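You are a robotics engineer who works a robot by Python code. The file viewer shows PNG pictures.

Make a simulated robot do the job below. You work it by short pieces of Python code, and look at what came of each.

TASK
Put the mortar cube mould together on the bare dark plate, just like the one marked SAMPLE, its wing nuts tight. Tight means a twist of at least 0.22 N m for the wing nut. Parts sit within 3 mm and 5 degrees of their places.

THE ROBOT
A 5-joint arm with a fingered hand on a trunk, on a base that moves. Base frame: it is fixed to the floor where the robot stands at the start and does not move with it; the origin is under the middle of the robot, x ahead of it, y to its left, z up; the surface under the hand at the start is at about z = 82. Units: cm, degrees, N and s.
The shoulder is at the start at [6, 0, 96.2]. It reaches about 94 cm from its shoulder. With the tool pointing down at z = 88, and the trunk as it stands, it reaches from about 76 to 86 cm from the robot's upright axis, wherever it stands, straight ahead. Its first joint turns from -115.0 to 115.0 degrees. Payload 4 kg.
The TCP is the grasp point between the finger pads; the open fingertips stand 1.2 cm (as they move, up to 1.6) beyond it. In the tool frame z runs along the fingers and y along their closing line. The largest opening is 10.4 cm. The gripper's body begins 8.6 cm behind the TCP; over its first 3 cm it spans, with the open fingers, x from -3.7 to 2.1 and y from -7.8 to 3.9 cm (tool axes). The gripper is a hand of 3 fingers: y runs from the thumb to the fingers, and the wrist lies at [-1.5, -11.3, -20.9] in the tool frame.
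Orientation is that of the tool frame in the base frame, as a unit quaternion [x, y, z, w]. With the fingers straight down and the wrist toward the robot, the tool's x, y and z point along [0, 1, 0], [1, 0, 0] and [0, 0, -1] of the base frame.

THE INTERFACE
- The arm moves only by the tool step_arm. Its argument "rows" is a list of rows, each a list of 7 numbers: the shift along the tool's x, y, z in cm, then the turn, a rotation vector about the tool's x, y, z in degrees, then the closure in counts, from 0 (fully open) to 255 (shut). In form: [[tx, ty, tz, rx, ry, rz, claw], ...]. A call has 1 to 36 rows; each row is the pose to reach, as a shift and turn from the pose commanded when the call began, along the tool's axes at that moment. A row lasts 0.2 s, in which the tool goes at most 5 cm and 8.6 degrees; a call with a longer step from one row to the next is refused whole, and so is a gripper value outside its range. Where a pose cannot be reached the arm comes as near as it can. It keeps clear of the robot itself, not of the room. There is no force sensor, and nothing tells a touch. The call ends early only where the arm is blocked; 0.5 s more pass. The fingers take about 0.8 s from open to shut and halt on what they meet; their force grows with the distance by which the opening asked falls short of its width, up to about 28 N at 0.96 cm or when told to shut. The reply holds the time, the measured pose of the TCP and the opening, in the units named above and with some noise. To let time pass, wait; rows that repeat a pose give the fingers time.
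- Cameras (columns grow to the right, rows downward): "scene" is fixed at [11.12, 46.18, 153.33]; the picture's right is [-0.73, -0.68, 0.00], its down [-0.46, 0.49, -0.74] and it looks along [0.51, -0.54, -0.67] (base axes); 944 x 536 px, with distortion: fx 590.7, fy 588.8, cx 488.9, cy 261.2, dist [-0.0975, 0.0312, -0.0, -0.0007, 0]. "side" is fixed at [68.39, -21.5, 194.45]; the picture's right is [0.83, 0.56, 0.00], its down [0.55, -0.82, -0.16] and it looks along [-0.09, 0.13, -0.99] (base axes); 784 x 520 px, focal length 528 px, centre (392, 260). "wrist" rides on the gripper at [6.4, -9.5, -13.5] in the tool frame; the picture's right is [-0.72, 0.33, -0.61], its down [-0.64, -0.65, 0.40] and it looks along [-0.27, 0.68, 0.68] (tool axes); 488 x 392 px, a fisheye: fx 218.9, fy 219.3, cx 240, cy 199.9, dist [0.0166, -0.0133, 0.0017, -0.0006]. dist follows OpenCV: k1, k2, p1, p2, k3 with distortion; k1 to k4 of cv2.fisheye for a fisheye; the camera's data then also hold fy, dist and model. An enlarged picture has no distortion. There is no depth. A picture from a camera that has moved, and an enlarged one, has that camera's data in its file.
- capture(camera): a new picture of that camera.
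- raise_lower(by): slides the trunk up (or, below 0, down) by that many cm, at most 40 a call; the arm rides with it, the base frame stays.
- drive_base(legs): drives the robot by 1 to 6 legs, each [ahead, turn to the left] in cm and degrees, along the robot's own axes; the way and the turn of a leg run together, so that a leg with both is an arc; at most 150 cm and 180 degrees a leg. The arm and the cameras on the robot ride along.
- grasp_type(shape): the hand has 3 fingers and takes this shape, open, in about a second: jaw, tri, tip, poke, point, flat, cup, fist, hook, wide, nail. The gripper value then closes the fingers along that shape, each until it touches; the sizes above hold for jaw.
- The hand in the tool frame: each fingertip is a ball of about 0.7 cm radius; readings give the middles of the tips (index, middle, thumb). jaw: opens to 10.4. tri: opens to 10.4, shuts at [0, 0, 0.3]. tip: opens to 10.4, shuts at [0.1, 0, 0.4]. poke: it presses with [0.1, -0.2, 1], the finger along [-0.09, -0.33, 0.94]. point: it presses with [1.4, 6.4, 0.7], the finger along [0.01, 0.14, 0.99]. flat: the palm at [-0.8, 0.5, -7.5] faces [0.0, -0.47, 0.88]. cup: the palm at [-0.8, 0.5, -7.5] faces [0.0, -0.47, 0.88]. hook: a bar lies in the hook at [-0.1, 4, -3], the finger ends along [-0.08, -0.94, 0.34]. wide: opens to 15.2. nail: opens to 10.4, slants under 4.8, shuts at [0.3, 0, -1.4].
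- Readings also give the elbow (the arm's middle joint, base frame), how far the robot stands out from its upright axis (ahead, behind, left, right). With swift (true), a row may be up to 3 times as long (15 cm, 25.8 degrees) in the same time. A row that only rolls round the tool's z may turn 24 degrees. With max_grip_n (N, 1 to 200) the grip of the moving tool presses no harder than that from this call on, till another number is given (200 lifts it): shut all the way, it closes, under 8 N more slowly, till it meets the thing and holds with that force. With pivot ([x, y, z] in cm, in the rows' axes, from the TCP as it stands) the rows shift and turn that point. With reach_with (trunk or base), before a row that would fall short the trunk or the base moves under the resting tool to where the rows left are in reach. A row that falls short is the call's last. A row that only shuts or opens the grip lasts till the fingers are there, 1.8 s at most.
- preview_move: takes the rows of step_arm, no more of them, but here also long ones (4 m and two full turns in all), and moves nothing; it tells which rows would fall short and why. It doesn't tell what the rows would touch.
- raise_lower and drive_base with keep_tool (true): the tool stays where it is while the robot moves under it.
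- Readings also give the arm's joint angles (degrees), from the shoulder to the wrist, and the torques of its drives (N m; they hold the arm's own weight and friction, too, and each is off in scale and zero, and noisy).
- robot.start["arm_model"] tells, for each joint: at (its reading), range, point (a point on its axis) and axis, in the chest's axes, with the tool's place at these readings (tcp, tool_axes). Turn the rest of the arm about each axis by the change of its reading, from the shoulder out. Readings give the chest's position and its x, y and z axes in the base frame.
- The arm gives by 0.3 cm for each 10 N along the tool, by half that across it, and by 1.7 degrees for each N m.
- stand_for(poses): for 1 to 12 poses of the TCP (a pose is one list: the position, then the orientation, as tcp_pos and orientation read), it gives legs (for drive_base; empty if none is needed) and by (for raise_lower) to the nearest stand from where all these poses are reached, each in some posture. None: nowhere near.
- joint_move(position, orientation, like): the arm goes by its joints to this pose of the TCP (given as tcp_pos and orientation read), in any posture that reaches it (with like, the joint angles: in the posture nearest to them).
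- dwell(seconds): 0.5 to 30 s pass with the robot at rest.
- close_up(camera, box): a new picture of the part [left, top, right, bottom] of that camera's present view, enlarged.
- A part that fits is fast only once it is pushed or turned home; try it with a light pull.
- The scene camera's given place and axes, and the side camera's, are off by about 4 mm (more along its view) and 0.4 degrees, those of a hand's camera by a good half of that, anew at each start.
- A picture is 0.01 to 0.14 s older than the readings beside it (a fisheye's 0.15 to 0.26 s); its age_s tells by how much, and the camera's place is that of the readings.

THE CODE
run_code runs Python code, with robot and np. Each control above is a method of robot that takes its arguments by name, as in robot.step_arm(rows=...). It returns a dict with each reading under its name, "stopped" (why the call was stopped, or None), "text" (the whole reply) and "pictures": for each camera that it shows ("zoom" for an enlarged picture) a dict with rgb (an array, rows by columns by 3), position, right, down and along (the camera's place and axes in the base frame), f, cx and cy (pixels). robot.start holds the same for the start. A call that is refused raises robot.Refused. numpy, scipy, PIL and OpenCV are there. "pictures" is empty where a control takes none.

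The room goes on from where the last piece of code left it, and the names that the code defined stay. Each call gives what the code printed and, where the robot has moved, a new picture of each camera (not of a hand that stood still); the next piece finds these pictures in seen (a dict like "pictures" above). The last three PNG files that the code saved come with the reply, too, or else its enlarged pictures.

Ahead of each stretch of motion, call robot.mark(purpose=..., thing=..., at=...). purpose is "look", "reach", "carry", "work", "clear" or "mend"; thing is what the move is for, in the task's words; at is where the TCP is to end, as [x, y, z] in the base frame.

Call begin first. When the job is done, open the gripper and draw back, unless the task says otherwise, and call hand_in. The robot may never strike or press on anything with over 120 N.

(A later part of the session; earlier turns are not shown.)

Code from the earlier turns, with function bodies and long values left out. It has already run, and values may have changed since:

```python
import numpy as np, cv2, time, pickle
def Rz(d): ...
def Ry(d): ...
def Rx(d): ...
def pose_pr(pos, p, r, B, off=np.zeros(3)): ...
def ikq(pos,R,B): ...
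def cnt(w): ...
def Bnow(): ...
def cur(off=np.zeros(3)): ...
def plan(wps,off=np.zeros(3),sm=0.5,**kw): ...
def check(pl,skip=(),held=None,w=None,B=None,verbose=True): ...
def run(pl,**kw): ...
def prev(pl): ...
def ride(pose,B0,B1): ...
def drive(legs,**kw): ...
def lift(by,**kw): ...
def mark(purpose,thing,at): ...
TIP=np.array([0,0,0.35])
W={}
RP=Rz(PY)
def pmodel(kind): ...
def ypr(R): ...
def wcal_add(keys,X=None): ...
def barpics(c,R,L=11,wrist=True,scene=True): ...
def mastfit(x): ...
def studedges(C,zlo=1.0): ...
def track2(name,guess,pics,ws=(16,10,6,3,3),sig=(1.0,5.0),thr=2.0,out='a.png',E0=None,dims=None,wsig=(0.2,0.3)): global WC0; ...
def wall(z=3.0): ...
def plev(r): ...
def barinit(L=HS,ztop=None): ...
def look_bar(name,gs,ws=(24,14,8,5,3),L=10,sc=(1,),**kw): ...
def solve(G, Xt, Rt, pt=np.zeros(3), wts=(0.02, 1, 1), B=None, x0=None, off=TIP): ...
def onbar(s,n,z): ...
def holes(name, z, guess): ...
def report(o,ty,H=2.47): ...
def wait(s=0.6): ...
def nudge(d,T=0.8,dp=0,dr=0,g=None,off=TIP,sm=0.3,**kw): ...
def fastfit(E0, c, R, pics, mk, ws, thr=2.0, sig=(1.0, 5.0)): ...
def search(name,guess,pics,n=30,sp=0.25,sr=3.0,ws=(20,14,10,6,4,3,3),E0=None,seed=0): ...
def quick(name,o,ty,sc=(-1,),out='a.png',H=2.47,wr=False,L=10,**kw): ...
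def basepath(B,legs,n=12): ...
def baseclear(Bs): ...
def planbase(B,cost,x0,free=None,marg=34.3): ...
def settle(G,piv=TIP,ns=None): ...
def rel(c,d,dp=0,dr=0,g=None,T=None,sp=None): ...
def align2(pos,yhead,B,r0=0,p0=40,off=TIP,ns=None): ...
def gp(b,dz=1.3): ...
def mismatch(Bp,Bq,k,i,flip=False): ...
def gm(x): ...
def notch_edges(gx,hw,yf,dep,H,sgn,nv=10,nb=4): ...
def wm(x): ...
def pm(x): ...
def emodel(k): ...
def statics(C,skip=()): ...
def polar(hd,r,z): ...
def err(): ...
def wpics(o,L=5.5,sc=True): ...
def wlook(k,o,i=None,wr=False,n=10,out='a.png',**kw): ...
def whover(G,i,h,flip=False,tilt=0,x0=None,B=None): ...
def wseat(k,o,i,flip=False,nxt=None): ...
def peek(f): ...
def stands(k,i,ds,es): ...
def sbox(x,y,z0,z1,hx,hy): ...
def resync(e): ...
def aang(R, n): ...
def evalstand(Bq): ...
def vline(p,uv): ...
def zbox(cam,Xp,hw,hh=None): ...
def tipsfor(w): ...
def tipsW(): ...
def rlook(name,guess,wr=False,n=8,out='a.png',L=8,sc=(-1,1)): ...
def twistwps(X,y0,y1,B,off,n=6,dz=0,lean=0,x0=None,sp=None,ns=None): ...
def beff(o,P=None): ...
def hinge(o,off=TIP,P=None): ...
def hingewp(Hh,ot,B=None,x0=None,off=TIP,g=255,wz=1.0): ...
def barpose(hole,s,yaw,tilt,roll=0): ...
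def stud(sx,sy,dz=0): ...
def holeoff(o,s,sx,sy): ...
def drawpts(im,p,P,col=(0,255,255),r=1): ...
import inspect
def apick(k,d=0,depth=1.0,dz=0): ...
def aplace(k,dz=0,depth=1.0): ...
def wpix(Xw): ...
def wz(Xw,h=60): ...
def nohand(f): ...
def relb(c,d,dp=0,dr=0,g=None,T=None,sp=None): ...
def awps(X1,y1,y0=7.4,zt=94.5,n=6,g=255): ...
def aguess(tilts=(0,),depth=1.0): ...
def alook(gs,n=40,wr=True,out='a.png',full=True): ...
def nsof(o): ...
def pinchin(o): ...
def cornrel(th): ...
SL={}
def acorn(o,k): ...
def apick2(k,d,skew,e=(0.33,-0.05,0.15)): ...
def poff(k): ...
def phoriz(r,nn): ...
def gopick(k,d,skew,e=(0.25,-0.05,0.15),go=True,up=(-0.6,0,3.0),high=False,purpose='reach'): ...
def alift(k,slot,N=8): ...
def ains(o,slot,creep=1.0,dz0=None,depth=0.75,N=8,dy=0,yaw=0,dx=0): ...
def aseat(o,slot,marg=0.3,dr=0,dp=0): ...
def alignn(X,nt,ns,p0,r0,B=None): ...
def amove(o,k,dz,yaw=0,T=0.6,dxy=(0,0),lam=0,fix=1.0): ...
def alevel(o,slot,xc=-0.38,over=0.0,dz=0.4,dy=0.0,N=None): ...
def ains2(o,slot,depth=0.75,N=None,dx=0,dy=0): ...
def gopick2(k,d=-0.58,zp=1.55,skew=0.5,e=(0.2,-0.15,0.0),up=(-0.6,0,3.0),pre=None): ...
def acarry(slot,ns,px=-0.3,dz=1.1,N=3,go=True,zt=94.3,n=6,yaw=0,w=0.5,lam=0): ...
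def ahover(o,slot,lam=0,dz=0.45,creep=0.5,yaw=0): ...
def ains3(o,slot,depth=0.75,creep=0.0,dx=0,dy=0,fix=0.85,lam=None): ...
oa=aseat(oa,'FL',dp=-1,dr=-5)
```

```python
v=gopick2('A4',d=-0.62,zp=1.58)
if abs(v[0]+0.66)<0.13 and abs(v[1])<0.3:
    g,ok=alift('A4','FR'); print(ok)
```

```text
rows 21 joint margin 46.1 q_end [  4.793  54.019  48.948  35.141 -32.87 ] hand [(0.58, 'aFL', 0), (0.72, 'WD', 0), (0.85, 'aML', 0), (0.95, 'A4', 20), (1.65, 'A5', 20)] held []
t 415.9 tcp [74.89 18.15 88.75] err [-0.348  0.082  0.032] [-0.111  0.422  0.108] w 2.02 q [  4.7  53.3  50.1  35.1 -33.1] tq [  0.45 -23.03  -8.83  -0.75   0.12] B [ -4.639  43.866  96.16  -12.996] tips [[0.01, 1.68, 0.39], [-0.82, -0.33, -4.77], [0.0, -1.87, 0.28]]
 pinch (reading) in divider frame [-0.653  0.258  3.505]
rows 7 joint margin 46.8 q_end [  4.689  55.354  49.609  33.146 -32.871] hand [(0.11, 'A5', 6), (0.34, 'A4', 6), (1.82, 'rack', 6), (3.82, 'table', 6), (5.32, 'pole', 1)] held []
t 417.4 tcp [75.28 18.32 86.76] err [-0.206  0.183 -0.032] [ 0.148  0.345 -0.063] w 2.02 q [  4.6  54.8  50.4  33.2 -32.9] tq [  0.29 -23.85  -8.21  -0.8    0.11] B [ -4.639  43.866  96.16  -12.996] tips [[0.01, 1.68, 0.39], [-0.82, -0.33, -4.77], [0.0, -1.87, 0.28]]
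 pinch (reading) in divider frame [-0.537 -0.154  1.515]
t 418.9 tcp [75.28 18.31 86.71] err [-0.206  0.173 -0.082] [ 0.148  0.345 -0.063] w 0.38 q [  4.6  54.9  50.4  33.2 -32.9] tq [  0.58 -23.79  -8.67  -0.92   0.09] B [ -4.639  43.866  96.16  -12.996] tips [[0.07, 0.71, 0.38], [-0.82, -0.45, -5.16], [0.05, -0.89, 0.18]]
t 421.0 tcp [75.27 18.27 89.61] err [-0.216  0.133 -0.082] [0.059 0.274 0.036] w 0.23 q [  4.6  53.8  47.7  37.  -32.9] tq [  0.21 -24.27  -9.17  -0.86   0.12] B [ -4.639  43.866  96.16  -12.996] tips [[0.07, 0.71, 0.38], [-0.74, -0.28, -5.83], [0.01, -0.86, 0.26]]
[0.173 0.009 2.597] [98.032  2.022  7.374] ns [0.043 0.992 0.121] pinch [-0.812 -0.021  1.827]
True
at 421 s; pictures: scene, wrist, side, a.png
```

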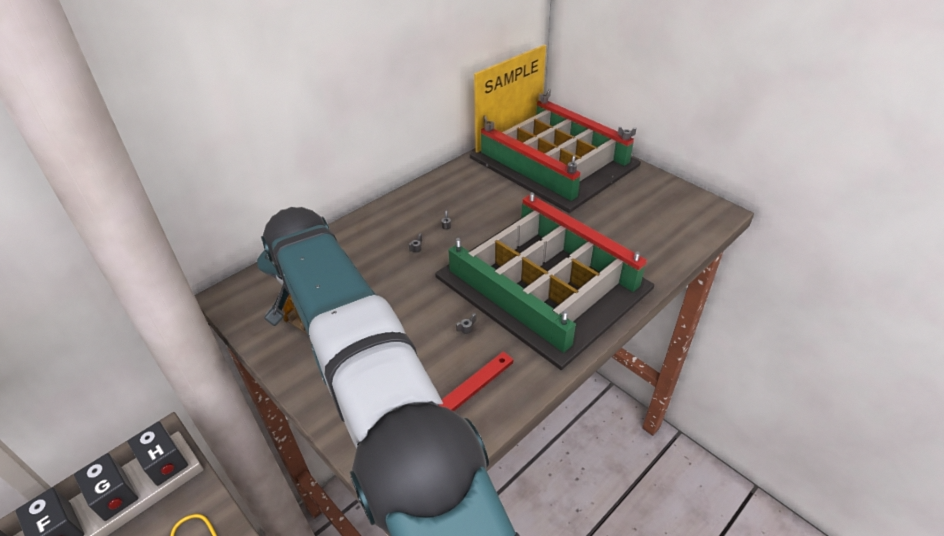

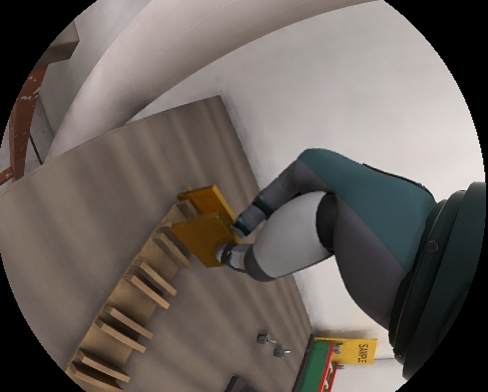

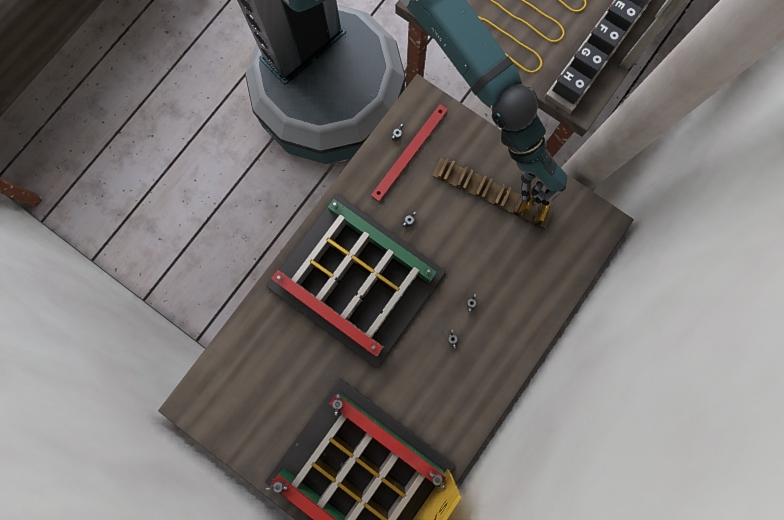

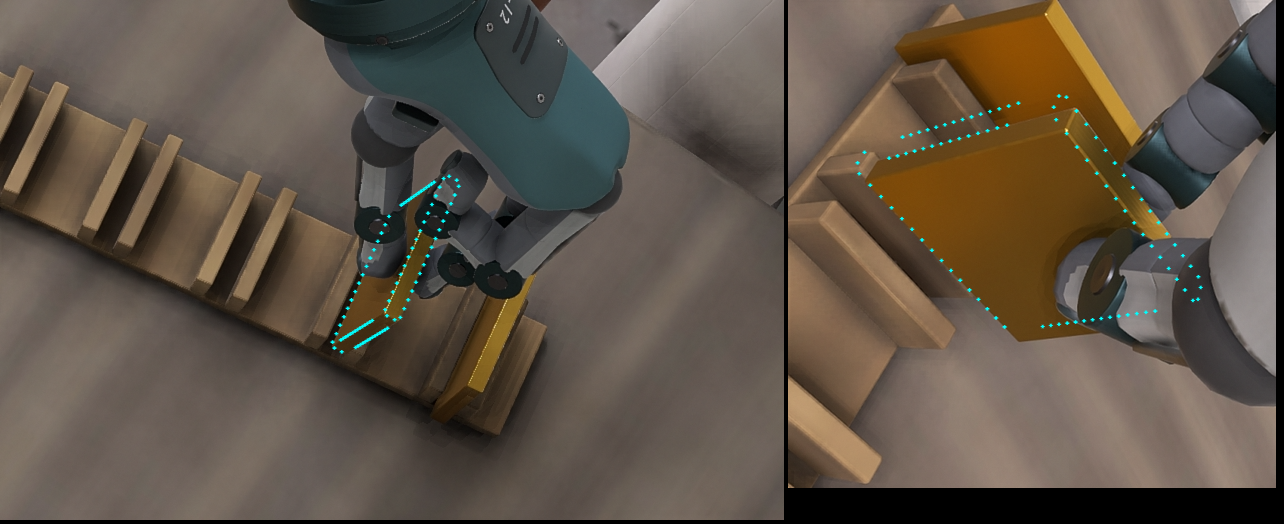

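```python
oa=acarry('FR',(0.06,1,0.075),lam=5,px=-0.3)
```

```text
rows 23 joint margin 28.7 q_end [35.533 52.055 57.532 12.776 69.873] hand [(3.14, 'sFL', 14), (3.2, 'A5', 0), (4.54, 'R2', 22), (4.87, 'WD', 22), (4.95, 'rack', 0)] held []
 p,r [[38.4, -13.5], [37.7, 5.9], [39.5, 25.3], [44.4, 44.7], [53.8, 64.1], [57.6, 69.9]] final lean 52.96145325757409 4.945775254592892e-13
t 426.0 tcp [ 59.54 -17.6   93.62] err [0.019 0.081 0.329] [-0.281  0.397  0.448] w 0.18 q [35.5 51.6 57.7 13.1 69.2] tq [  0.89 -24.92  -9.15  -1.35   0.07] B [ -4.639  43.866  96.16  -12.996] tips [[0.2, 0.78, 0.41], [-0.89, -0.27, -5.32], [-0.03, -1.07, 0.32]]
t 426.5 tcp [ 59.49 -17.63  93.62] err [-0.031  0.051  0.329] [-0.281  0.397  0.448] w 0.18 q [35.5 51.6 57.7 13.1 69.2] tq [  0.37 -24.78  -9.29  -1.28   0.09] B [ -4.639  43.866  96.16  -12.996] tips [[0.2, 0.78, 0.41], [-0.89, -0.27, -5.32], [-0.03, -1.07, 0.32]]
A c [ 60.193 -17.64   91.416] plate [ 6.308 -2.848  8.346] ypr [ 1.959 -0.761  2.681] moved [-0.014  0.004  0.029  0.358  0.478 -0.113] sd [0.009 0.008 0.013 0.164 0.274 0.164] fit 213 0.98 867 0.91 wcam [-0.038  0.547  0.285  0.317  0.109  0.163]
 near corner off [ 0.121 -0.101  0.902] far corner off [0.118 0.041 0.975] yaw/tilt/lean [ 1.48 -0.76  2.68]
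 ns [0.108 0.992 0.071] pinch [-0.371  0.017  1.671]
at 427 s; pictures: scene, wrist, side, a.png
```

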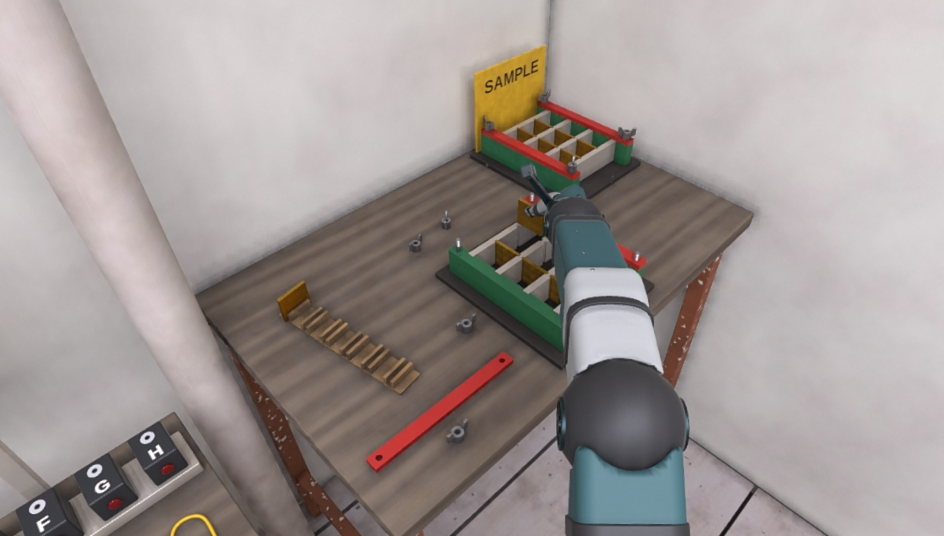

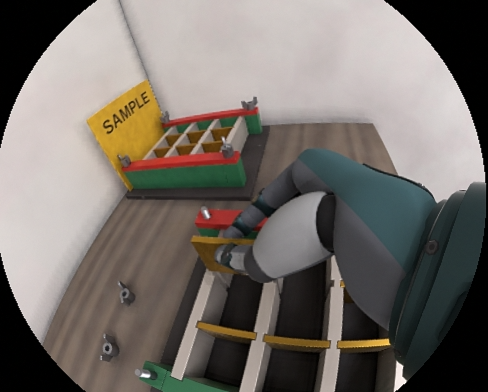

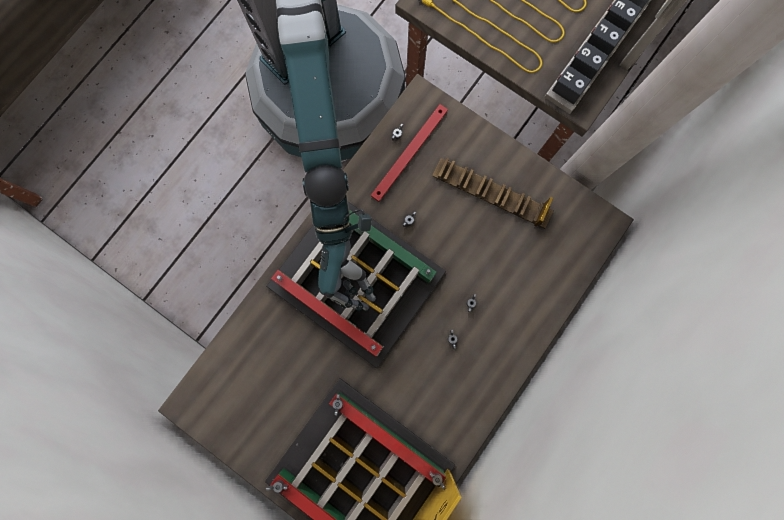

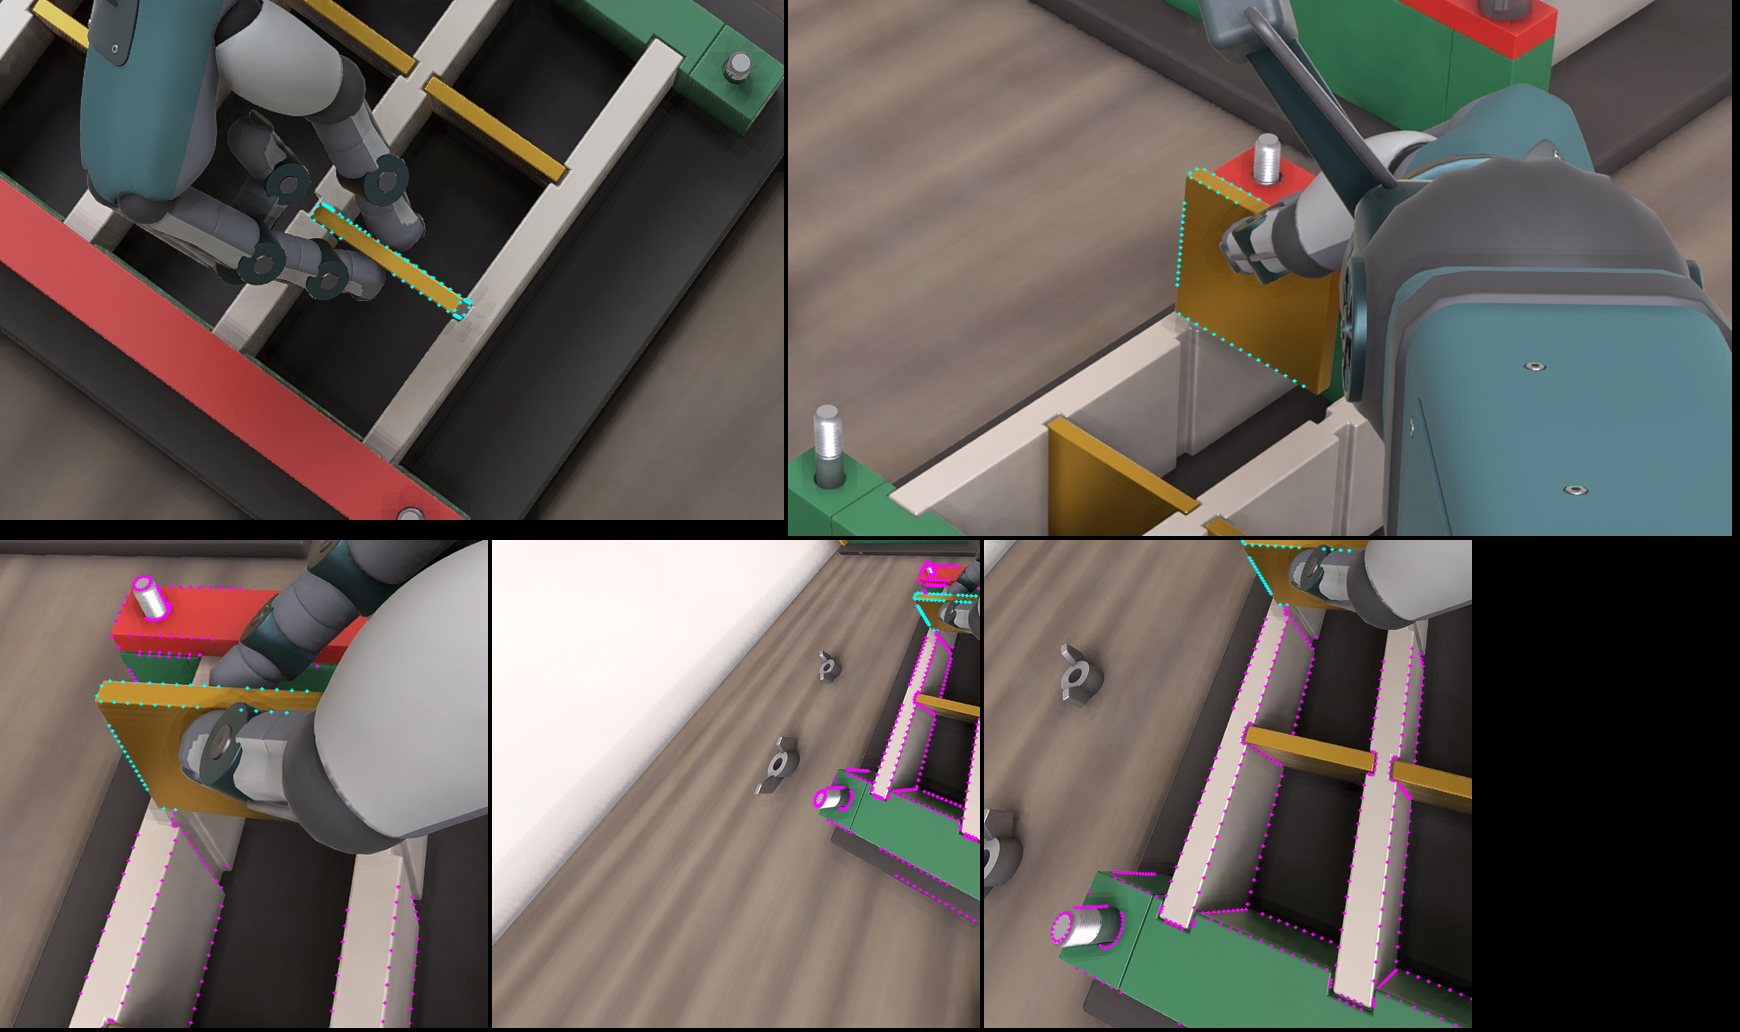

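```python
oa=ahover(oa,'FR',lam=3.8,dz=0.42)
cs=acorn(oa,'FR'); e_=ypr((RP@Rz(SL['FR'][1])).T@oa[1])
if abs(e_[0])<1.6 and abs(e_[1])<6 and min(cs[0][2],cs[1][2])>0.05:
    oa=ains3(oa,'FR')
```

```text
move [-0.28  -0.041 -0.542] dp,dr 0.63 2.77 -> ypr [ 0.3  -2.92  3.8 ]
 move [-0.263 -0.041 -0.542] dp,dr 0.65 2.79 -> ypr [ 0.3  -2.94  3.81]
rows 6 joint margin 55.7 q_end [35.675 51.685 59.771 10.259 72.663] hand [(3.84, 'R2', 5), (4.25, 'WD', 5), (4.78, 'G2', 5), (4.78, 'WB', 5)] held []
t 427.9 tcp [ 59.41 -17.62  92.89] err [0.161 0.087 0.152] [-0.027  0.788  0.395] w 0.18 q [35.6 51.6 59.3 11.1 71.9] tq [  0.42 -25.24  -9.14  -1.4    0.09] B [ -4.639  43.866  96.16  -12.996] tips [[0.2, 0.78, 0.41], [-0.89, -0.27, -5.32], [-0.03, -1.07, 0.32]]
t 428.4 tcp [ 59.39 -17.61  92.94] err [0.141 0.097 0.202] [-0.181  0.797  0.443] w 0.18 q [35.6 51.6 59.3 11.1 71.8] tq [  0.38 -24.47  -9.44  -1.27   0.1 ] B [ -4.639  43.866  96.16  -12.996] tips [[0.2, 0.78, 0.41], [-0.89, -0.27, -5.32], [-0.03, -1.07, 0.32]]
A c [ 60.057 -17.644  90.745] plate [ 6.172 -2.858  7.675] ypr [ 0.607 -1.201  3.792] moved [-0.002  0.002  0.011  0.058  0.217 -0.03 ] sd [0.009 0.009 0.014 0.176 0.332 0.192] fit 204 0.92 856 0.92 wcam [-0.075  0.696  0.215  0.416  0.072  0.221]
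 near corner off [0.005 0.002 0.214] far corner off [0.004 0.014 0.329] yaw/tilt/lean [ 0.13 -1.2   3.79]
 ns [0.11  0.991 0.074] pinch [-0.481  0.02   1.806]
 near corner off [0.005 0.002 0.214] far corner off [0.004 0.014 0.329] yaw/tilt/lean [ 0.13 -1.2   3.79]
 move [-0.036 -0.006  0.024] dp,dr 0.28 0.35 -> ypr [ 0.4  -1.61  3.79]
 move [-0.045  0.004  0.052] dp,dr 0.28 0.35 -> ypr [ 0.4  -1.61  3.79]
rows 9 joint margin 57.8 q_end [35.67  52.19  60.755  8.49  73.013] hand [(2.89, 'R2', 8), (3.33, 'WD', 8), (3.79, 'G2', 8), (3.98, 'WB', 8)] held []
t 430.3 tcp [ 59.2  -17.52  91.98] err [-0.033  0.162  0.269] [-0.31   0.707  0.539] w 0.18 q [35.6 51.8 60.9  8.9 72.3] tq [  0.53 -24.53  -9.1   -1.33   0.09] B [ -4.639  43.866  96.16  -12.996] tips [[0.2, 0.78, 0.41], [-0.89, -0.27, -5.32], [-0.03, -1.07, 0.32]]
t 430.8 tcp [ 59.19 -17.51  91.94] err [-0.043  0.172  0.229] [-0.31   0.707  0.539] w 0.18 q [35.6 51.8 60.9  8.9 72.3] tq [  0.22 -24.78  -9.3   -1.25   0.08] B [ -4.639  43.866  96.16  -12.996] tips [[0.2, 0.78, 0.41], [-0.89, -0.27, -5.32], [-0.03, -1.07, 0.32]]
A c [ 59.963 -17.581  89.718] plate [ 6.076 -2.799  6.648] ypr [ 0.419 -1.177  3.087] moved [ 0.035 -0.051 -0.132 -1.68  -0.824  0.506] sd [0.01  0.01  0.014 0.182 0.298 0.192] fit 209 0.94 924 0.92 wcam [-0.09   0.537  0.188  0.382  0.095  0.304]
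 near corner off [-0.09   0.041 -0.814] far corner off [-0.092  0.035 -0.701] yaw/tilt/lean [-0.06 -1.18  3.09]
 ns [0.119 0.991 0.066] pinch [-0.401 -0.041  1.807]
at 431 s; pictures: scene, wrist, side, a.png
```

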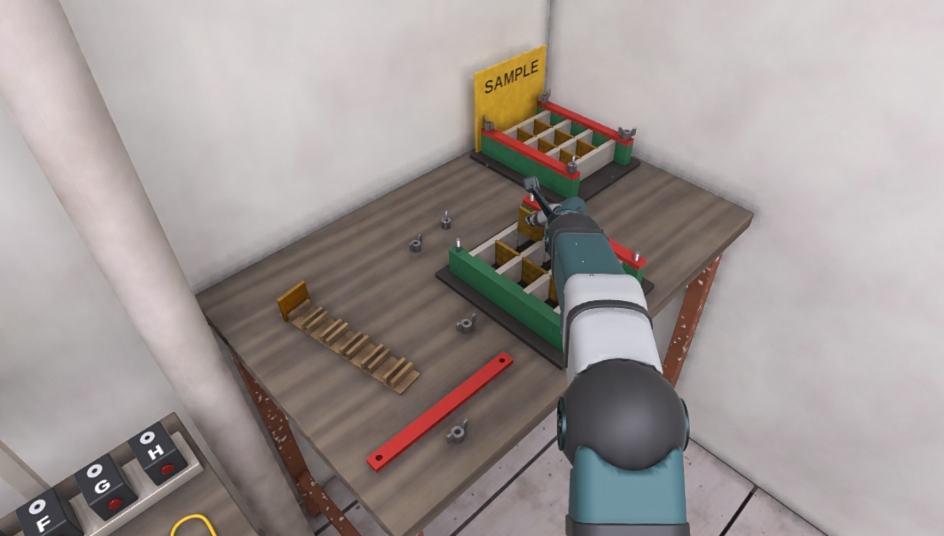

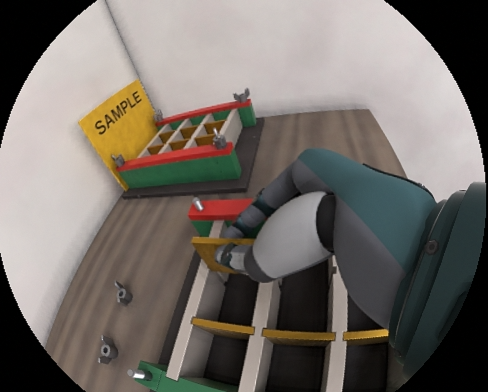

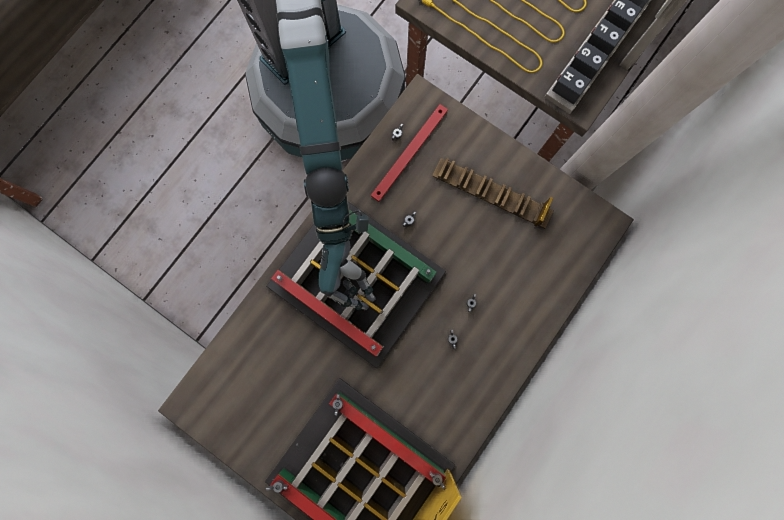

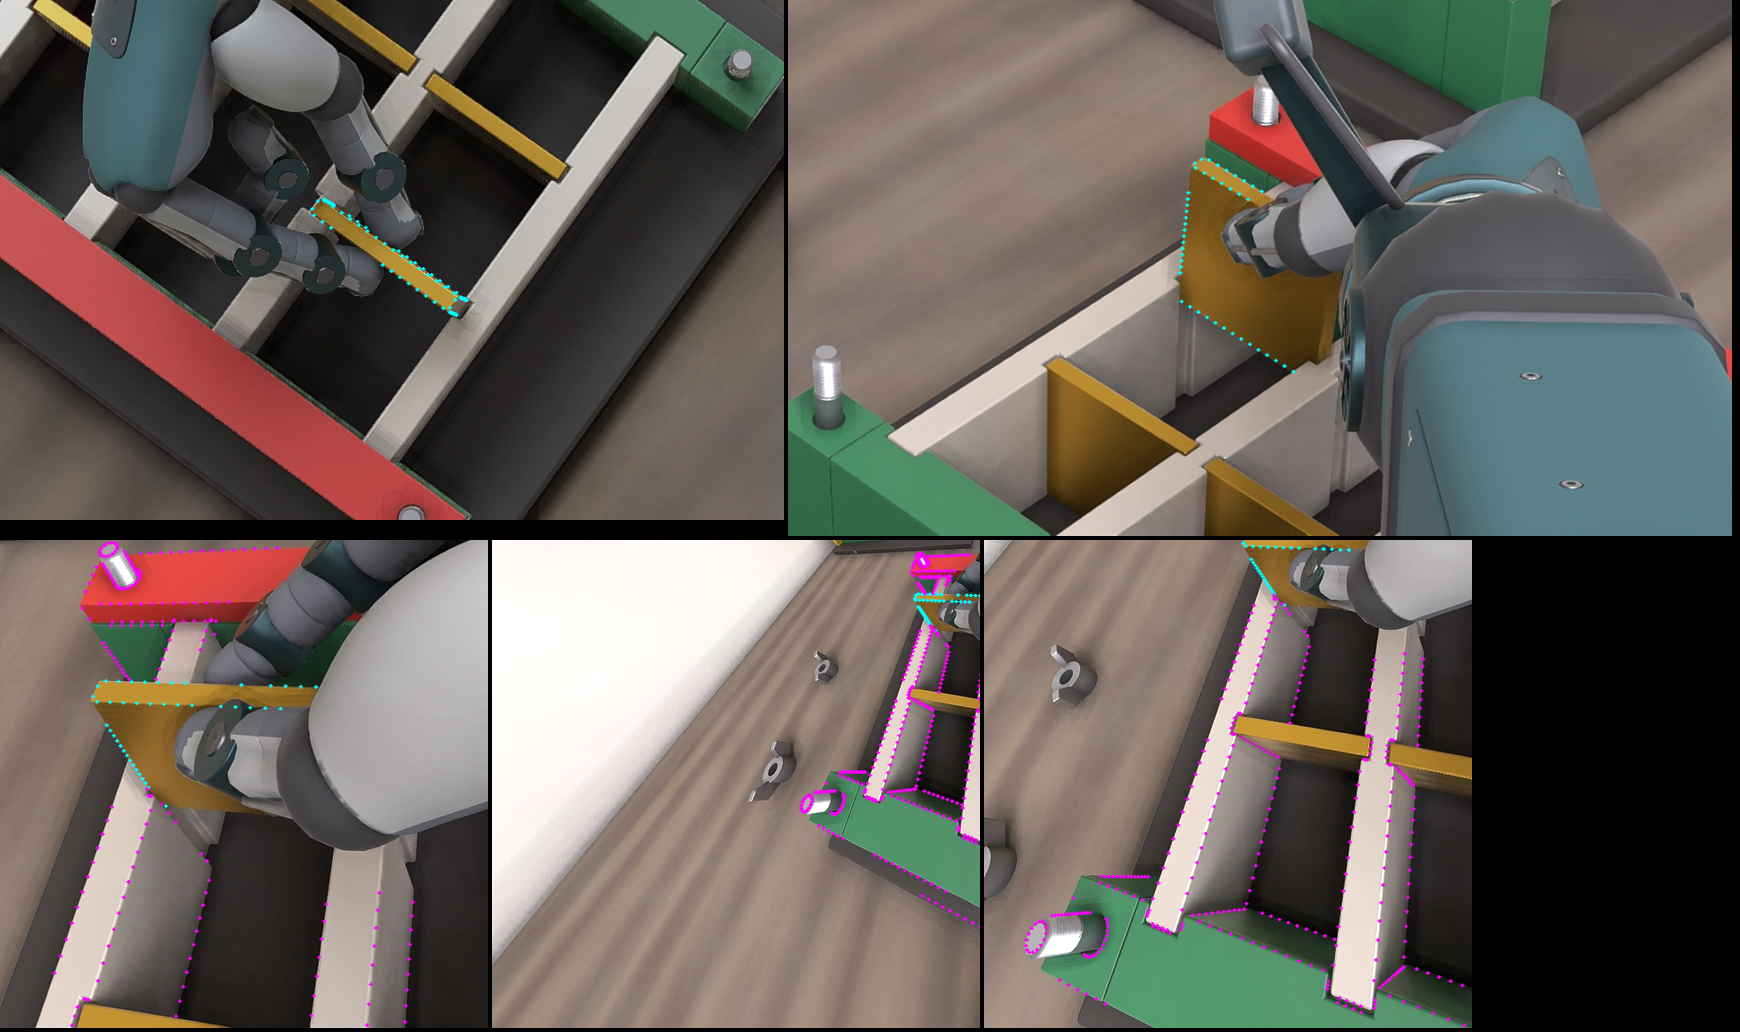

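```python
oa=aseat(oa,'FR',dp=-1,dr=-7)
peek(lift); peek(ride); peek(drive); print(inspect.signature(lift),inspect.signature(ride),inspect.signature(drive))
B=Bnow()
X,pr,P=apick2('A5',-0.62,0.5,(0.2,-0.15,0))
for dzt in (0,8,10,12,14):
    B2=B.copy(); B2[2]+=dzt
    for dp in (0,2,3,4):
        out=[]
        for up in (0,2.9):
            P2=pose_pr(X+[0,0,up],pr[0]+dp,pr[1],B2,TIP); out.append(ikq(P2[0],P2[1],B2)[2])
        print(dzt,dp,np.round(out,1), np.round(P2[1][:,1],3))
```

```text
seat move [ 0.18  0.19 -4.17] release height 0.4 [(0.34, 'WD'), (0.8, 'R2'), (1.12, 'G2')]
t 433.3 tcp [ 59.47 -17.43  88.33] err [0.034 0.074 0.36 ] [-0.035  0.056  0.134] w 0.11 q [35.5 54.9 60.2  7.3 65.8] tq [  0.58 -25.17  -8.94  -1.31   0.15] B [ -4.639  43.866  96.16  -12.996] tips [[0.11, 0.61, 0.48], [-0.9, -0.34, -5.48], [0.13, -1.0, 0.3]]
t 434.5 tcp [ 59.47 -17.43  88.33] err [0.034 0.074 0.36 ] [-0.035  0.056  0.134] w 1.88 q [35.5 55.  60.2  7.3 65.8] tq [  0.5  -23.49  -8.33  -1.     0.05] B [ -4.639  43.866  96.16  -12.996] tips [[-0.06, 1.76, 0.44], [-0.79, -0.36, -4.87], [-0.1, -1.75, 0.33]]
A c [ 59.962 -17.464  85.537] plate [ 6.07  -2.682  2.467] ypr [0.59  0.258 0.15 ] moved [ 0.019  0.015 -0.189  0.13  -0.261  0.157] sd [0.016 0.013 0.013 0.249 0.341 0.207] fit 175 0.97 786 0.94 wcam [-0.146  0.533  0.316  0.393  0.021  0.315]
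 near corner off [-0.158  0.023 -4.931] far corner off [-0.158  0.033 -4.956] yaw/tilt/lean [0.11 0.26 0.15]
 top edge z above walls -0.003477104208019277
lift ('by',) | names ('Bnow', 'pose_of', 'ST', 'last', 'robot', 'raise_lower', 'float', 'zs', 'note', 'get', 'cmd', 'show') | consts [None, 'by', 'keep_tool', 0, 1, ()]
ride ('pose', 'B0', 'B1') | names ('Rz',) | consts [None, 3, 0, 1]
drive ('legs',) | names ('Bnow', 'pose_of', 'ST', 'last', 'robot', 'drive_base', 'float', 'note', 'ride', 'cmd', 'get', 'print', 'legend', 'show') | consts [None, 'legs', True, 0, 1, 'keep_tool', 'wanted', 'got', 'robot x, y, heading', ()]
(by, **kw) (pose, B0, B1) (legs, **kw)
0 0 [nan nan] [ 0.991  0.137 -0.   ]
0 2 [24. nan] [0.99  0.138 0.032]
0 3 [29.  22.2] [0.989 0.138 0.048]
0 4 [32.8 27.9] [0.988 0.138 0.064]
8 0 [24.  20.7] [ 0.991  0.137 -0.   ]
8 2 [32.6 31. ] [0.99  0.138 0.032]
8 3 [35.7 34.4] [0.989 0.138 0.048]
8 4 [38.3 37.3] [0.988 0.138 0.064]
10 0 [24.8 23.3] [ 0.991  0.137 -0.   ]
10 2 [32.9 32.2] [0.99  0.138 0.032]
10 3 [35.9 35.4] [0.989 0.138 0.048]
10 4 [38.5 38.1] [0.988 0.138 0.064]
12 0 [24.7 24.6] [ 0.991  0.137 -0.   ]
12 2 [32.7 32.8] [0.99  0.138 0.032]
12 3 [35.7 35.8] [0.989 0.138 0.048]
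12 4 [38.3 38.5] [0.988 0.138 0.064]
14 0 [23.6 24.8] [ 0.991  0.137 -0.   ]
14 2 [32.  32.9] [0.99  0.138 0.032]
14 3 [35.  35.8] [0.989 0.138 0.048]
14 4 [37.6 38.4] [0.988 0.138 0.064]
at 435 s; pictures: scene, wrist, side, a.png
```

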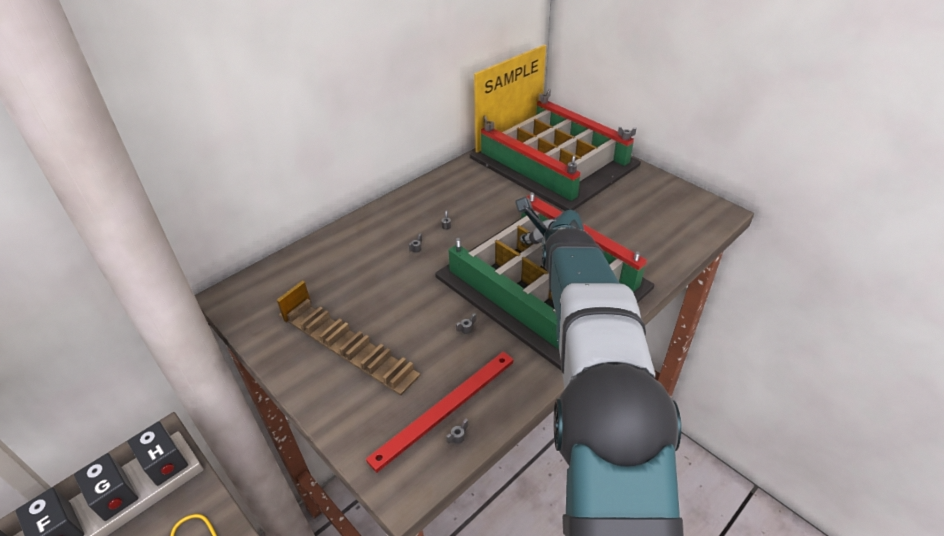

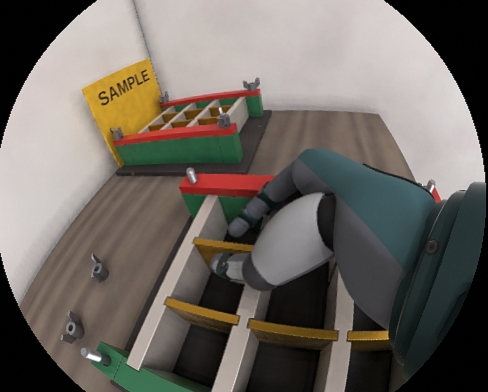

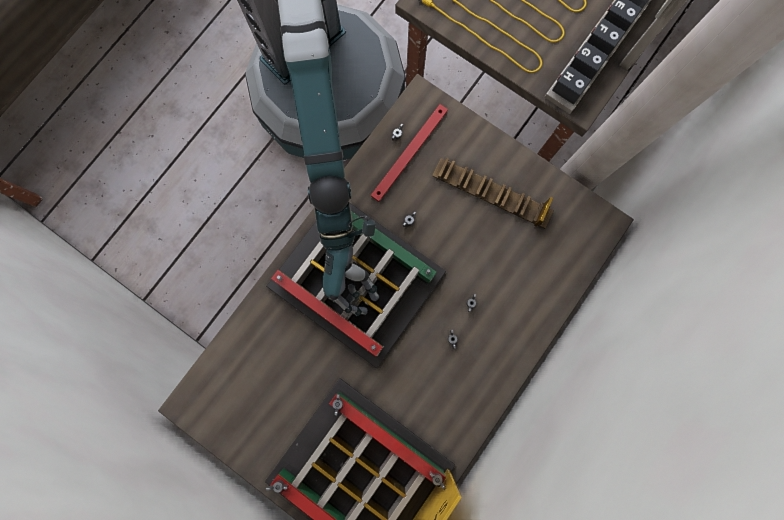

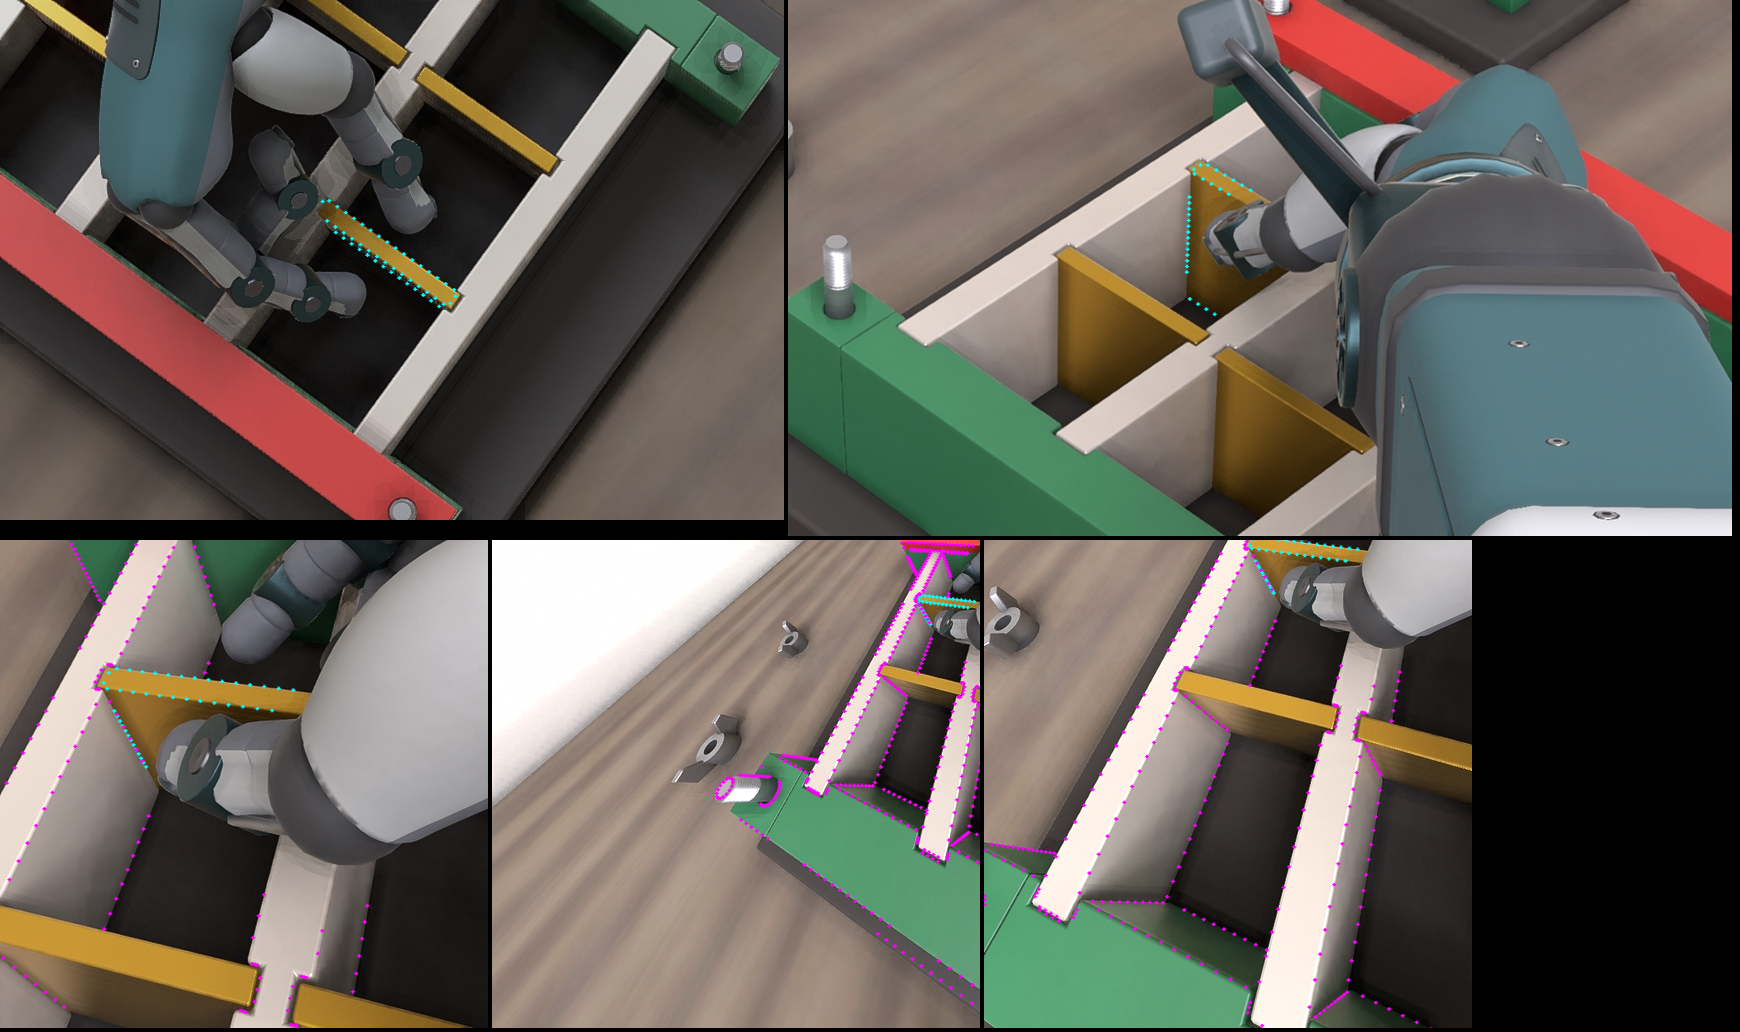

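```python
def gopick2(k,d=-0.58,zp=1.55,skew=0.5,e=(0.2,-0.15,0.0),up=(-0.6,0,3.0),dp=0,go=True):
    X,pr,P=apick2(k,d,skew,e); pr=pr+np.array([dp,0])
    c=cur(TIP); g2=cnt(2.2); m=(np.array(c[:3])+X)/2
    wps=[rel(c,(-0.2,0,1.0),sp=0.5), rel(c,(up[0],0.5,max(up[2],91.5-c[2])))]
    wps+=[[m[0]-1,m[1],93.5,(c[3]+pr[0])/2-4,(c[4]+pr[1])/2,g2],
         [X[0]-0.7,X[1]-0.8,X[2]+4.4,pr[0],pr[1],g2],[X[0],X[1],X[2]+2.0,pr[0],pr[1],g2,0.6]]
    pl=plan(wps,off=TIP,om=40); check(pl)
    if not go: return pl
    mark('reach','amber divider',list(X)); run(pl)
    v=poff(k); R0=W[k][1]; dd=R0@(np.array([d,0,zp])-v); c=cur(TIP)
    pl=plan([relb(c,dd*[0.9,0.9,0.4],T=0.3),relb(c,dd,T=0.5)],off=TIP); check(pl)
    run(pl); return poff(k)
pl=gopick2('A5',d=-0.6,zp=1.55,e=(0.35,-0.15,0),dp=5.5,go=False); prev(pl)
print(np.round([ikq(p_[0],p_[1],Bnow())[2] if not isinstance(p_[0],tuple) else ikq(p_[0][0],p_[0][1],Bnow())[2] for p_ in pl],0))
```

```text
rows 21 joint margin 31.8 q_end [  3.493  63.133  33.813  36.202 -31.132] hand [(0.64, 'aFR', 0), (0.66, 'WD', 0), (0.72, 'A5', 20), (0.94, 'R2', 0), (1.43, 'G2', 0)] held []
every row is in reach
[60. 61. 62. 62. 61. 61. 59. 58. 56. 53. 52. 50. 49. 47. 45. 42. 39. 36. 34. 34. 34.]
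at 435 s; pictures: scene, wrist, side
```

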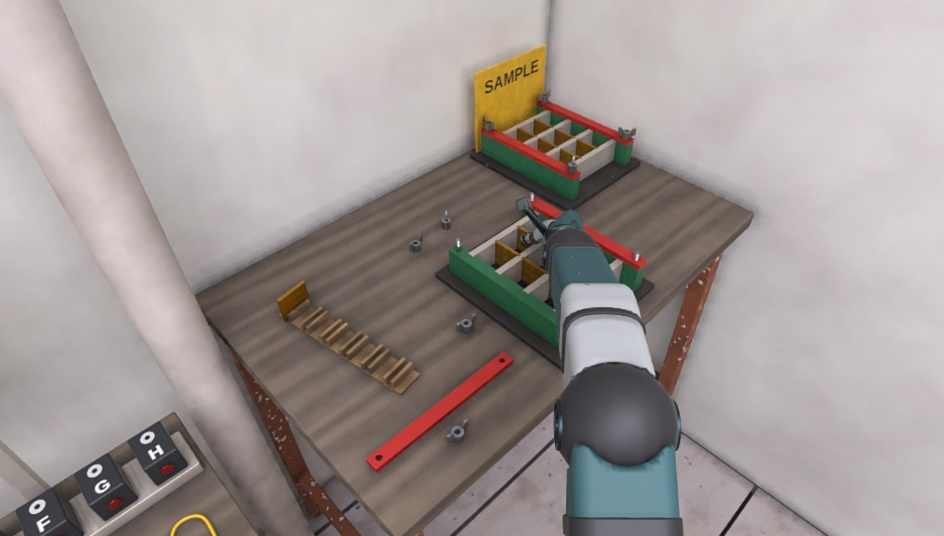

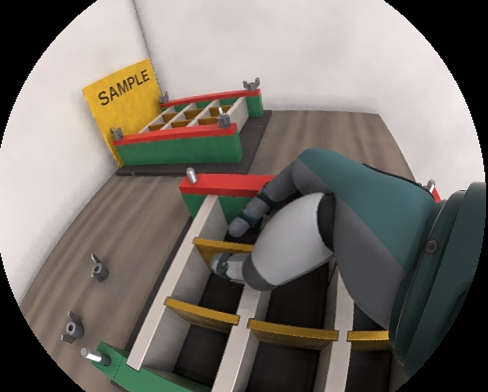

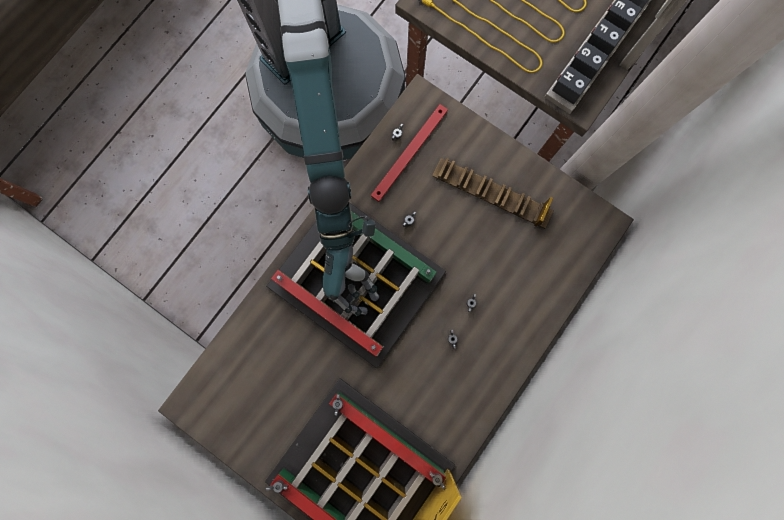

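```python
v=gopick2('A5',d=-0.6,zp=1.55,e=(0.35,-0.15,0),dp=5.5)
if abs(v[0]+0.6)<0.15 and abs(v[1])<0.3:
    g,ok=alift('A5','MR'); print(ok)
```

```text
rows 21 joint margin 31.8 q_end [  3.493  63.133  33.813  36.202 -31.132] hand [(0.64, 'aFR', 0), (0.66, 'WD', 0), (0.72, 'A5', 20), (0.94, 'R2', 0), (1.43, 'G2', 0)] held []
t 439.1 tcp [79.66 18.76 88.62] err [-0.207  0.099 -0.1  ] [-0.341  0.621  0.539] w 2.09 q [  3.4  62.7  34.6  36.3 -31.6] tq [  0.46 -25.58  -8.25  -0.89   0.14] B [ -4.639  43.866  96.16  -12.996] tips [[0.0, 1.8, 0.42], [-0.76, -0.44, -4.88], [-0.1, -1.75, 0.33]]
 pinch (reading) in divider frame [-0.732 -0.182  3.356]
rows 7 joint margin 32.2 q_end [  3.459  62.607  37.719  32.822 -31.132] hand [(0.56, 'A5', 2), (1.88, 'rack', 6), (3.88, 'table', 6), (4.17, 'pole', 4)] held []
t 440.7 tcp [79.41 18.9  86.83] err [-0.272  0.133 -0.083] [-0.257  0.546  0.525] w 2.09 q [  3.4  61.8  39.2  32.6 -31.5] tq [  0.46 -24.81  -8.32  -0.85   0.13] B [ -4.639  43.866  96.16  -12.996] tips [[0.0, 1.8, 0.42], [-0.76, -0.44, -4.88], [-0.1, -1.75, 0.33]]
 pinch (reading) in divider frame [-0.557  0.059  1.568]
t 442.2 tcp [79.41 18.89 86.78] err [-0.272  0.123 -0.133] [-0.173  0.472  0.545] w 0.29 q [  3.4  61.8  39.2  32.6 -31.5] tq [  0.29 -25.52  -9.    -0.95   0.12] B [ -4.639  43.866  96.16  -12.996] tips [[0.19, 0.71, 0.44], [-0.85, -0.41, -5.17], [0.03, -0.89, 0.3]]
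t 444.2 tcp [79.5  19.08 89.74] err [-0.182  0.313 -0.073] [-0.172  0.472  0.545] w 0.2 q [  3.3  61.3  35.5  36.9 -31.5] tq [  0.57 -25.51  -9.49  -0.95   0.1 ] B [ -4.639  43.866  96.16  -12.996] tips [[0.19, 0.71, 0.44], [-0.72, -0.33, -5.81], [0.03, -0.89, 0.3]]
[-0.045 -0.141  3.076] [99.97   0.867  2.086] ns [0.077 0.992 0.102] pinch [-0.563 -0.144  1.475]
True
at 444 s; pictures: scene, wrist, side, a.png
```

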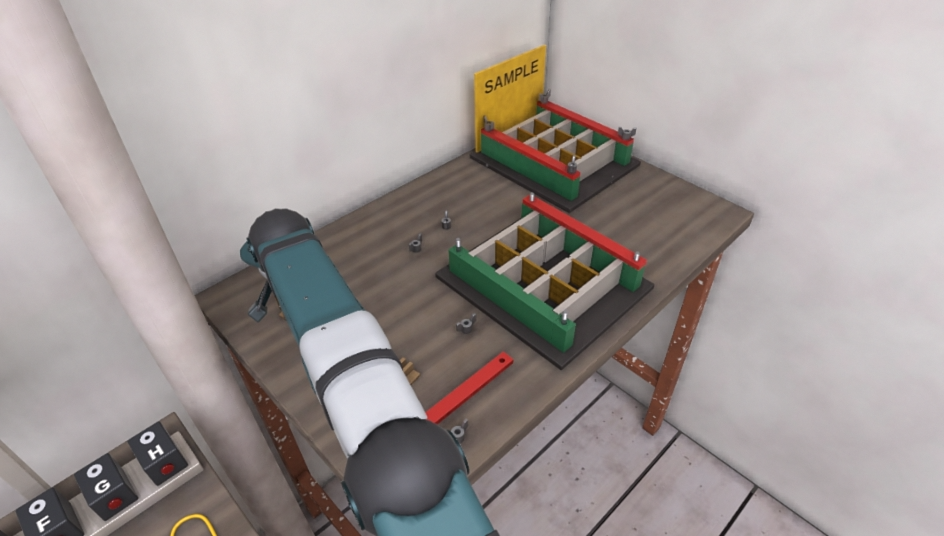

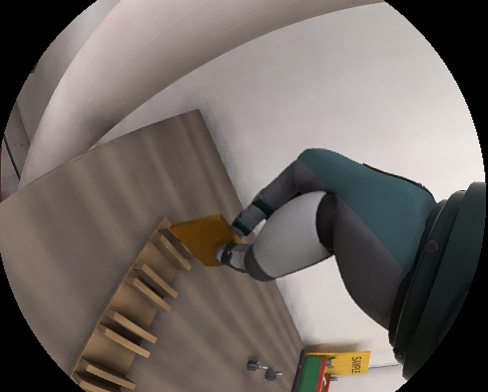

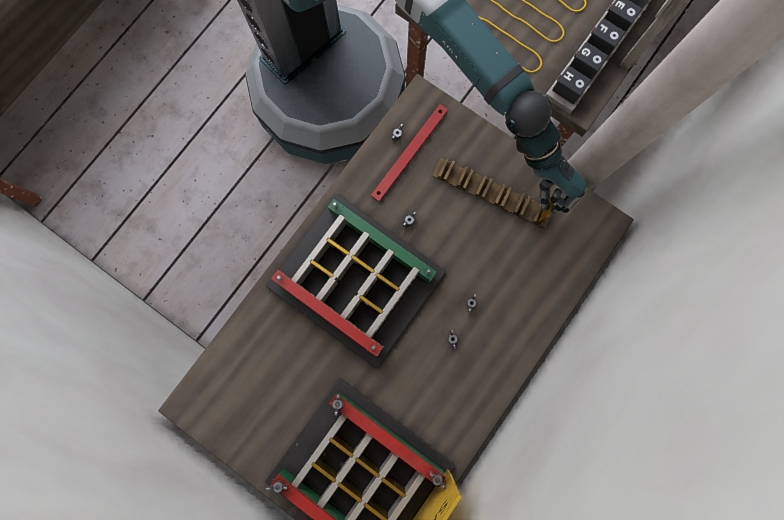

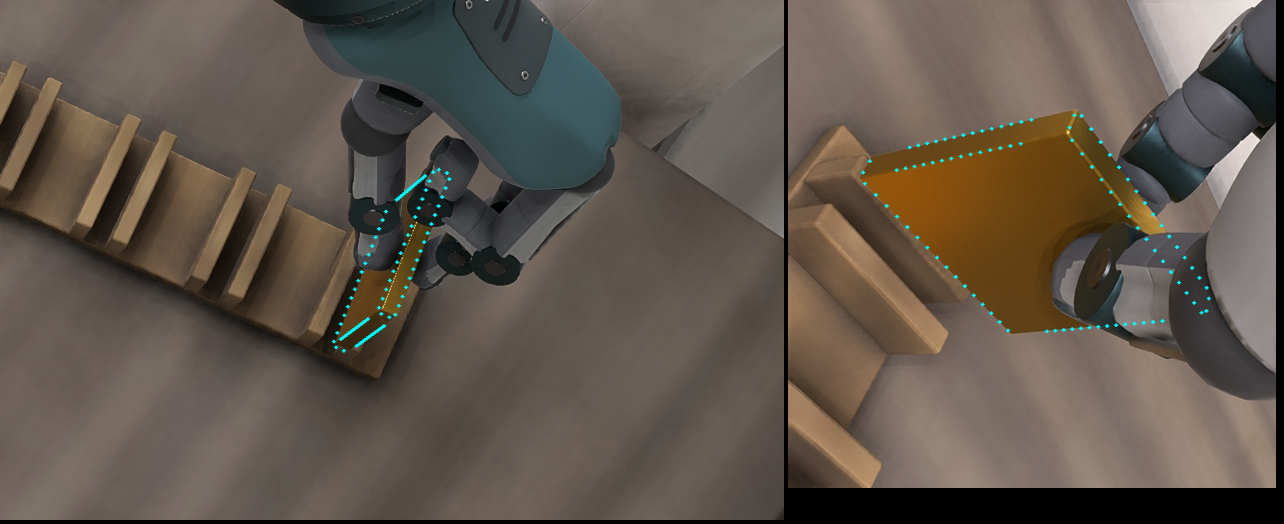

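```python
pl=acarry('MR',(0.07,1,0.08),lam=4,px=-0.35,zt=95.6,go=False)
q3=np.array([ikq(p_[0],p_[1],Bnow())[2] if not isinstance(p_[0],tuple) else ikq(p_[0][0],p_[0][1],Bnow())[2] for p_ in pl]); print(np.round(q3,0))
```

```text
rows 23 joint margin -99.0 q_end [38.797 43.524 71.45   9.314 66.023] hand [(4.66, 'pole', 0), (4.85, 'WC', 22), (4.85, 'sFL', 13), (4.88, 'R2', 22), (4.98, 'WD', 20)] held []
 p,r [[38.5, -12.8], [38.0, 5.5], [39.8, 23.9], [44.3, 42.2], [52.4, 60.5], [55.7, 66.0]] final lean 49.31343434562467 2.8607766450228947e-14
[33. 30. 21. nan nan nan nan 20. 28. 35. 40. 44. 49. 53. 57. 61. 65. 69. 71. 71. 72. 71. 71.]
at 444 s; pictures: none, as the robot has not moved
```

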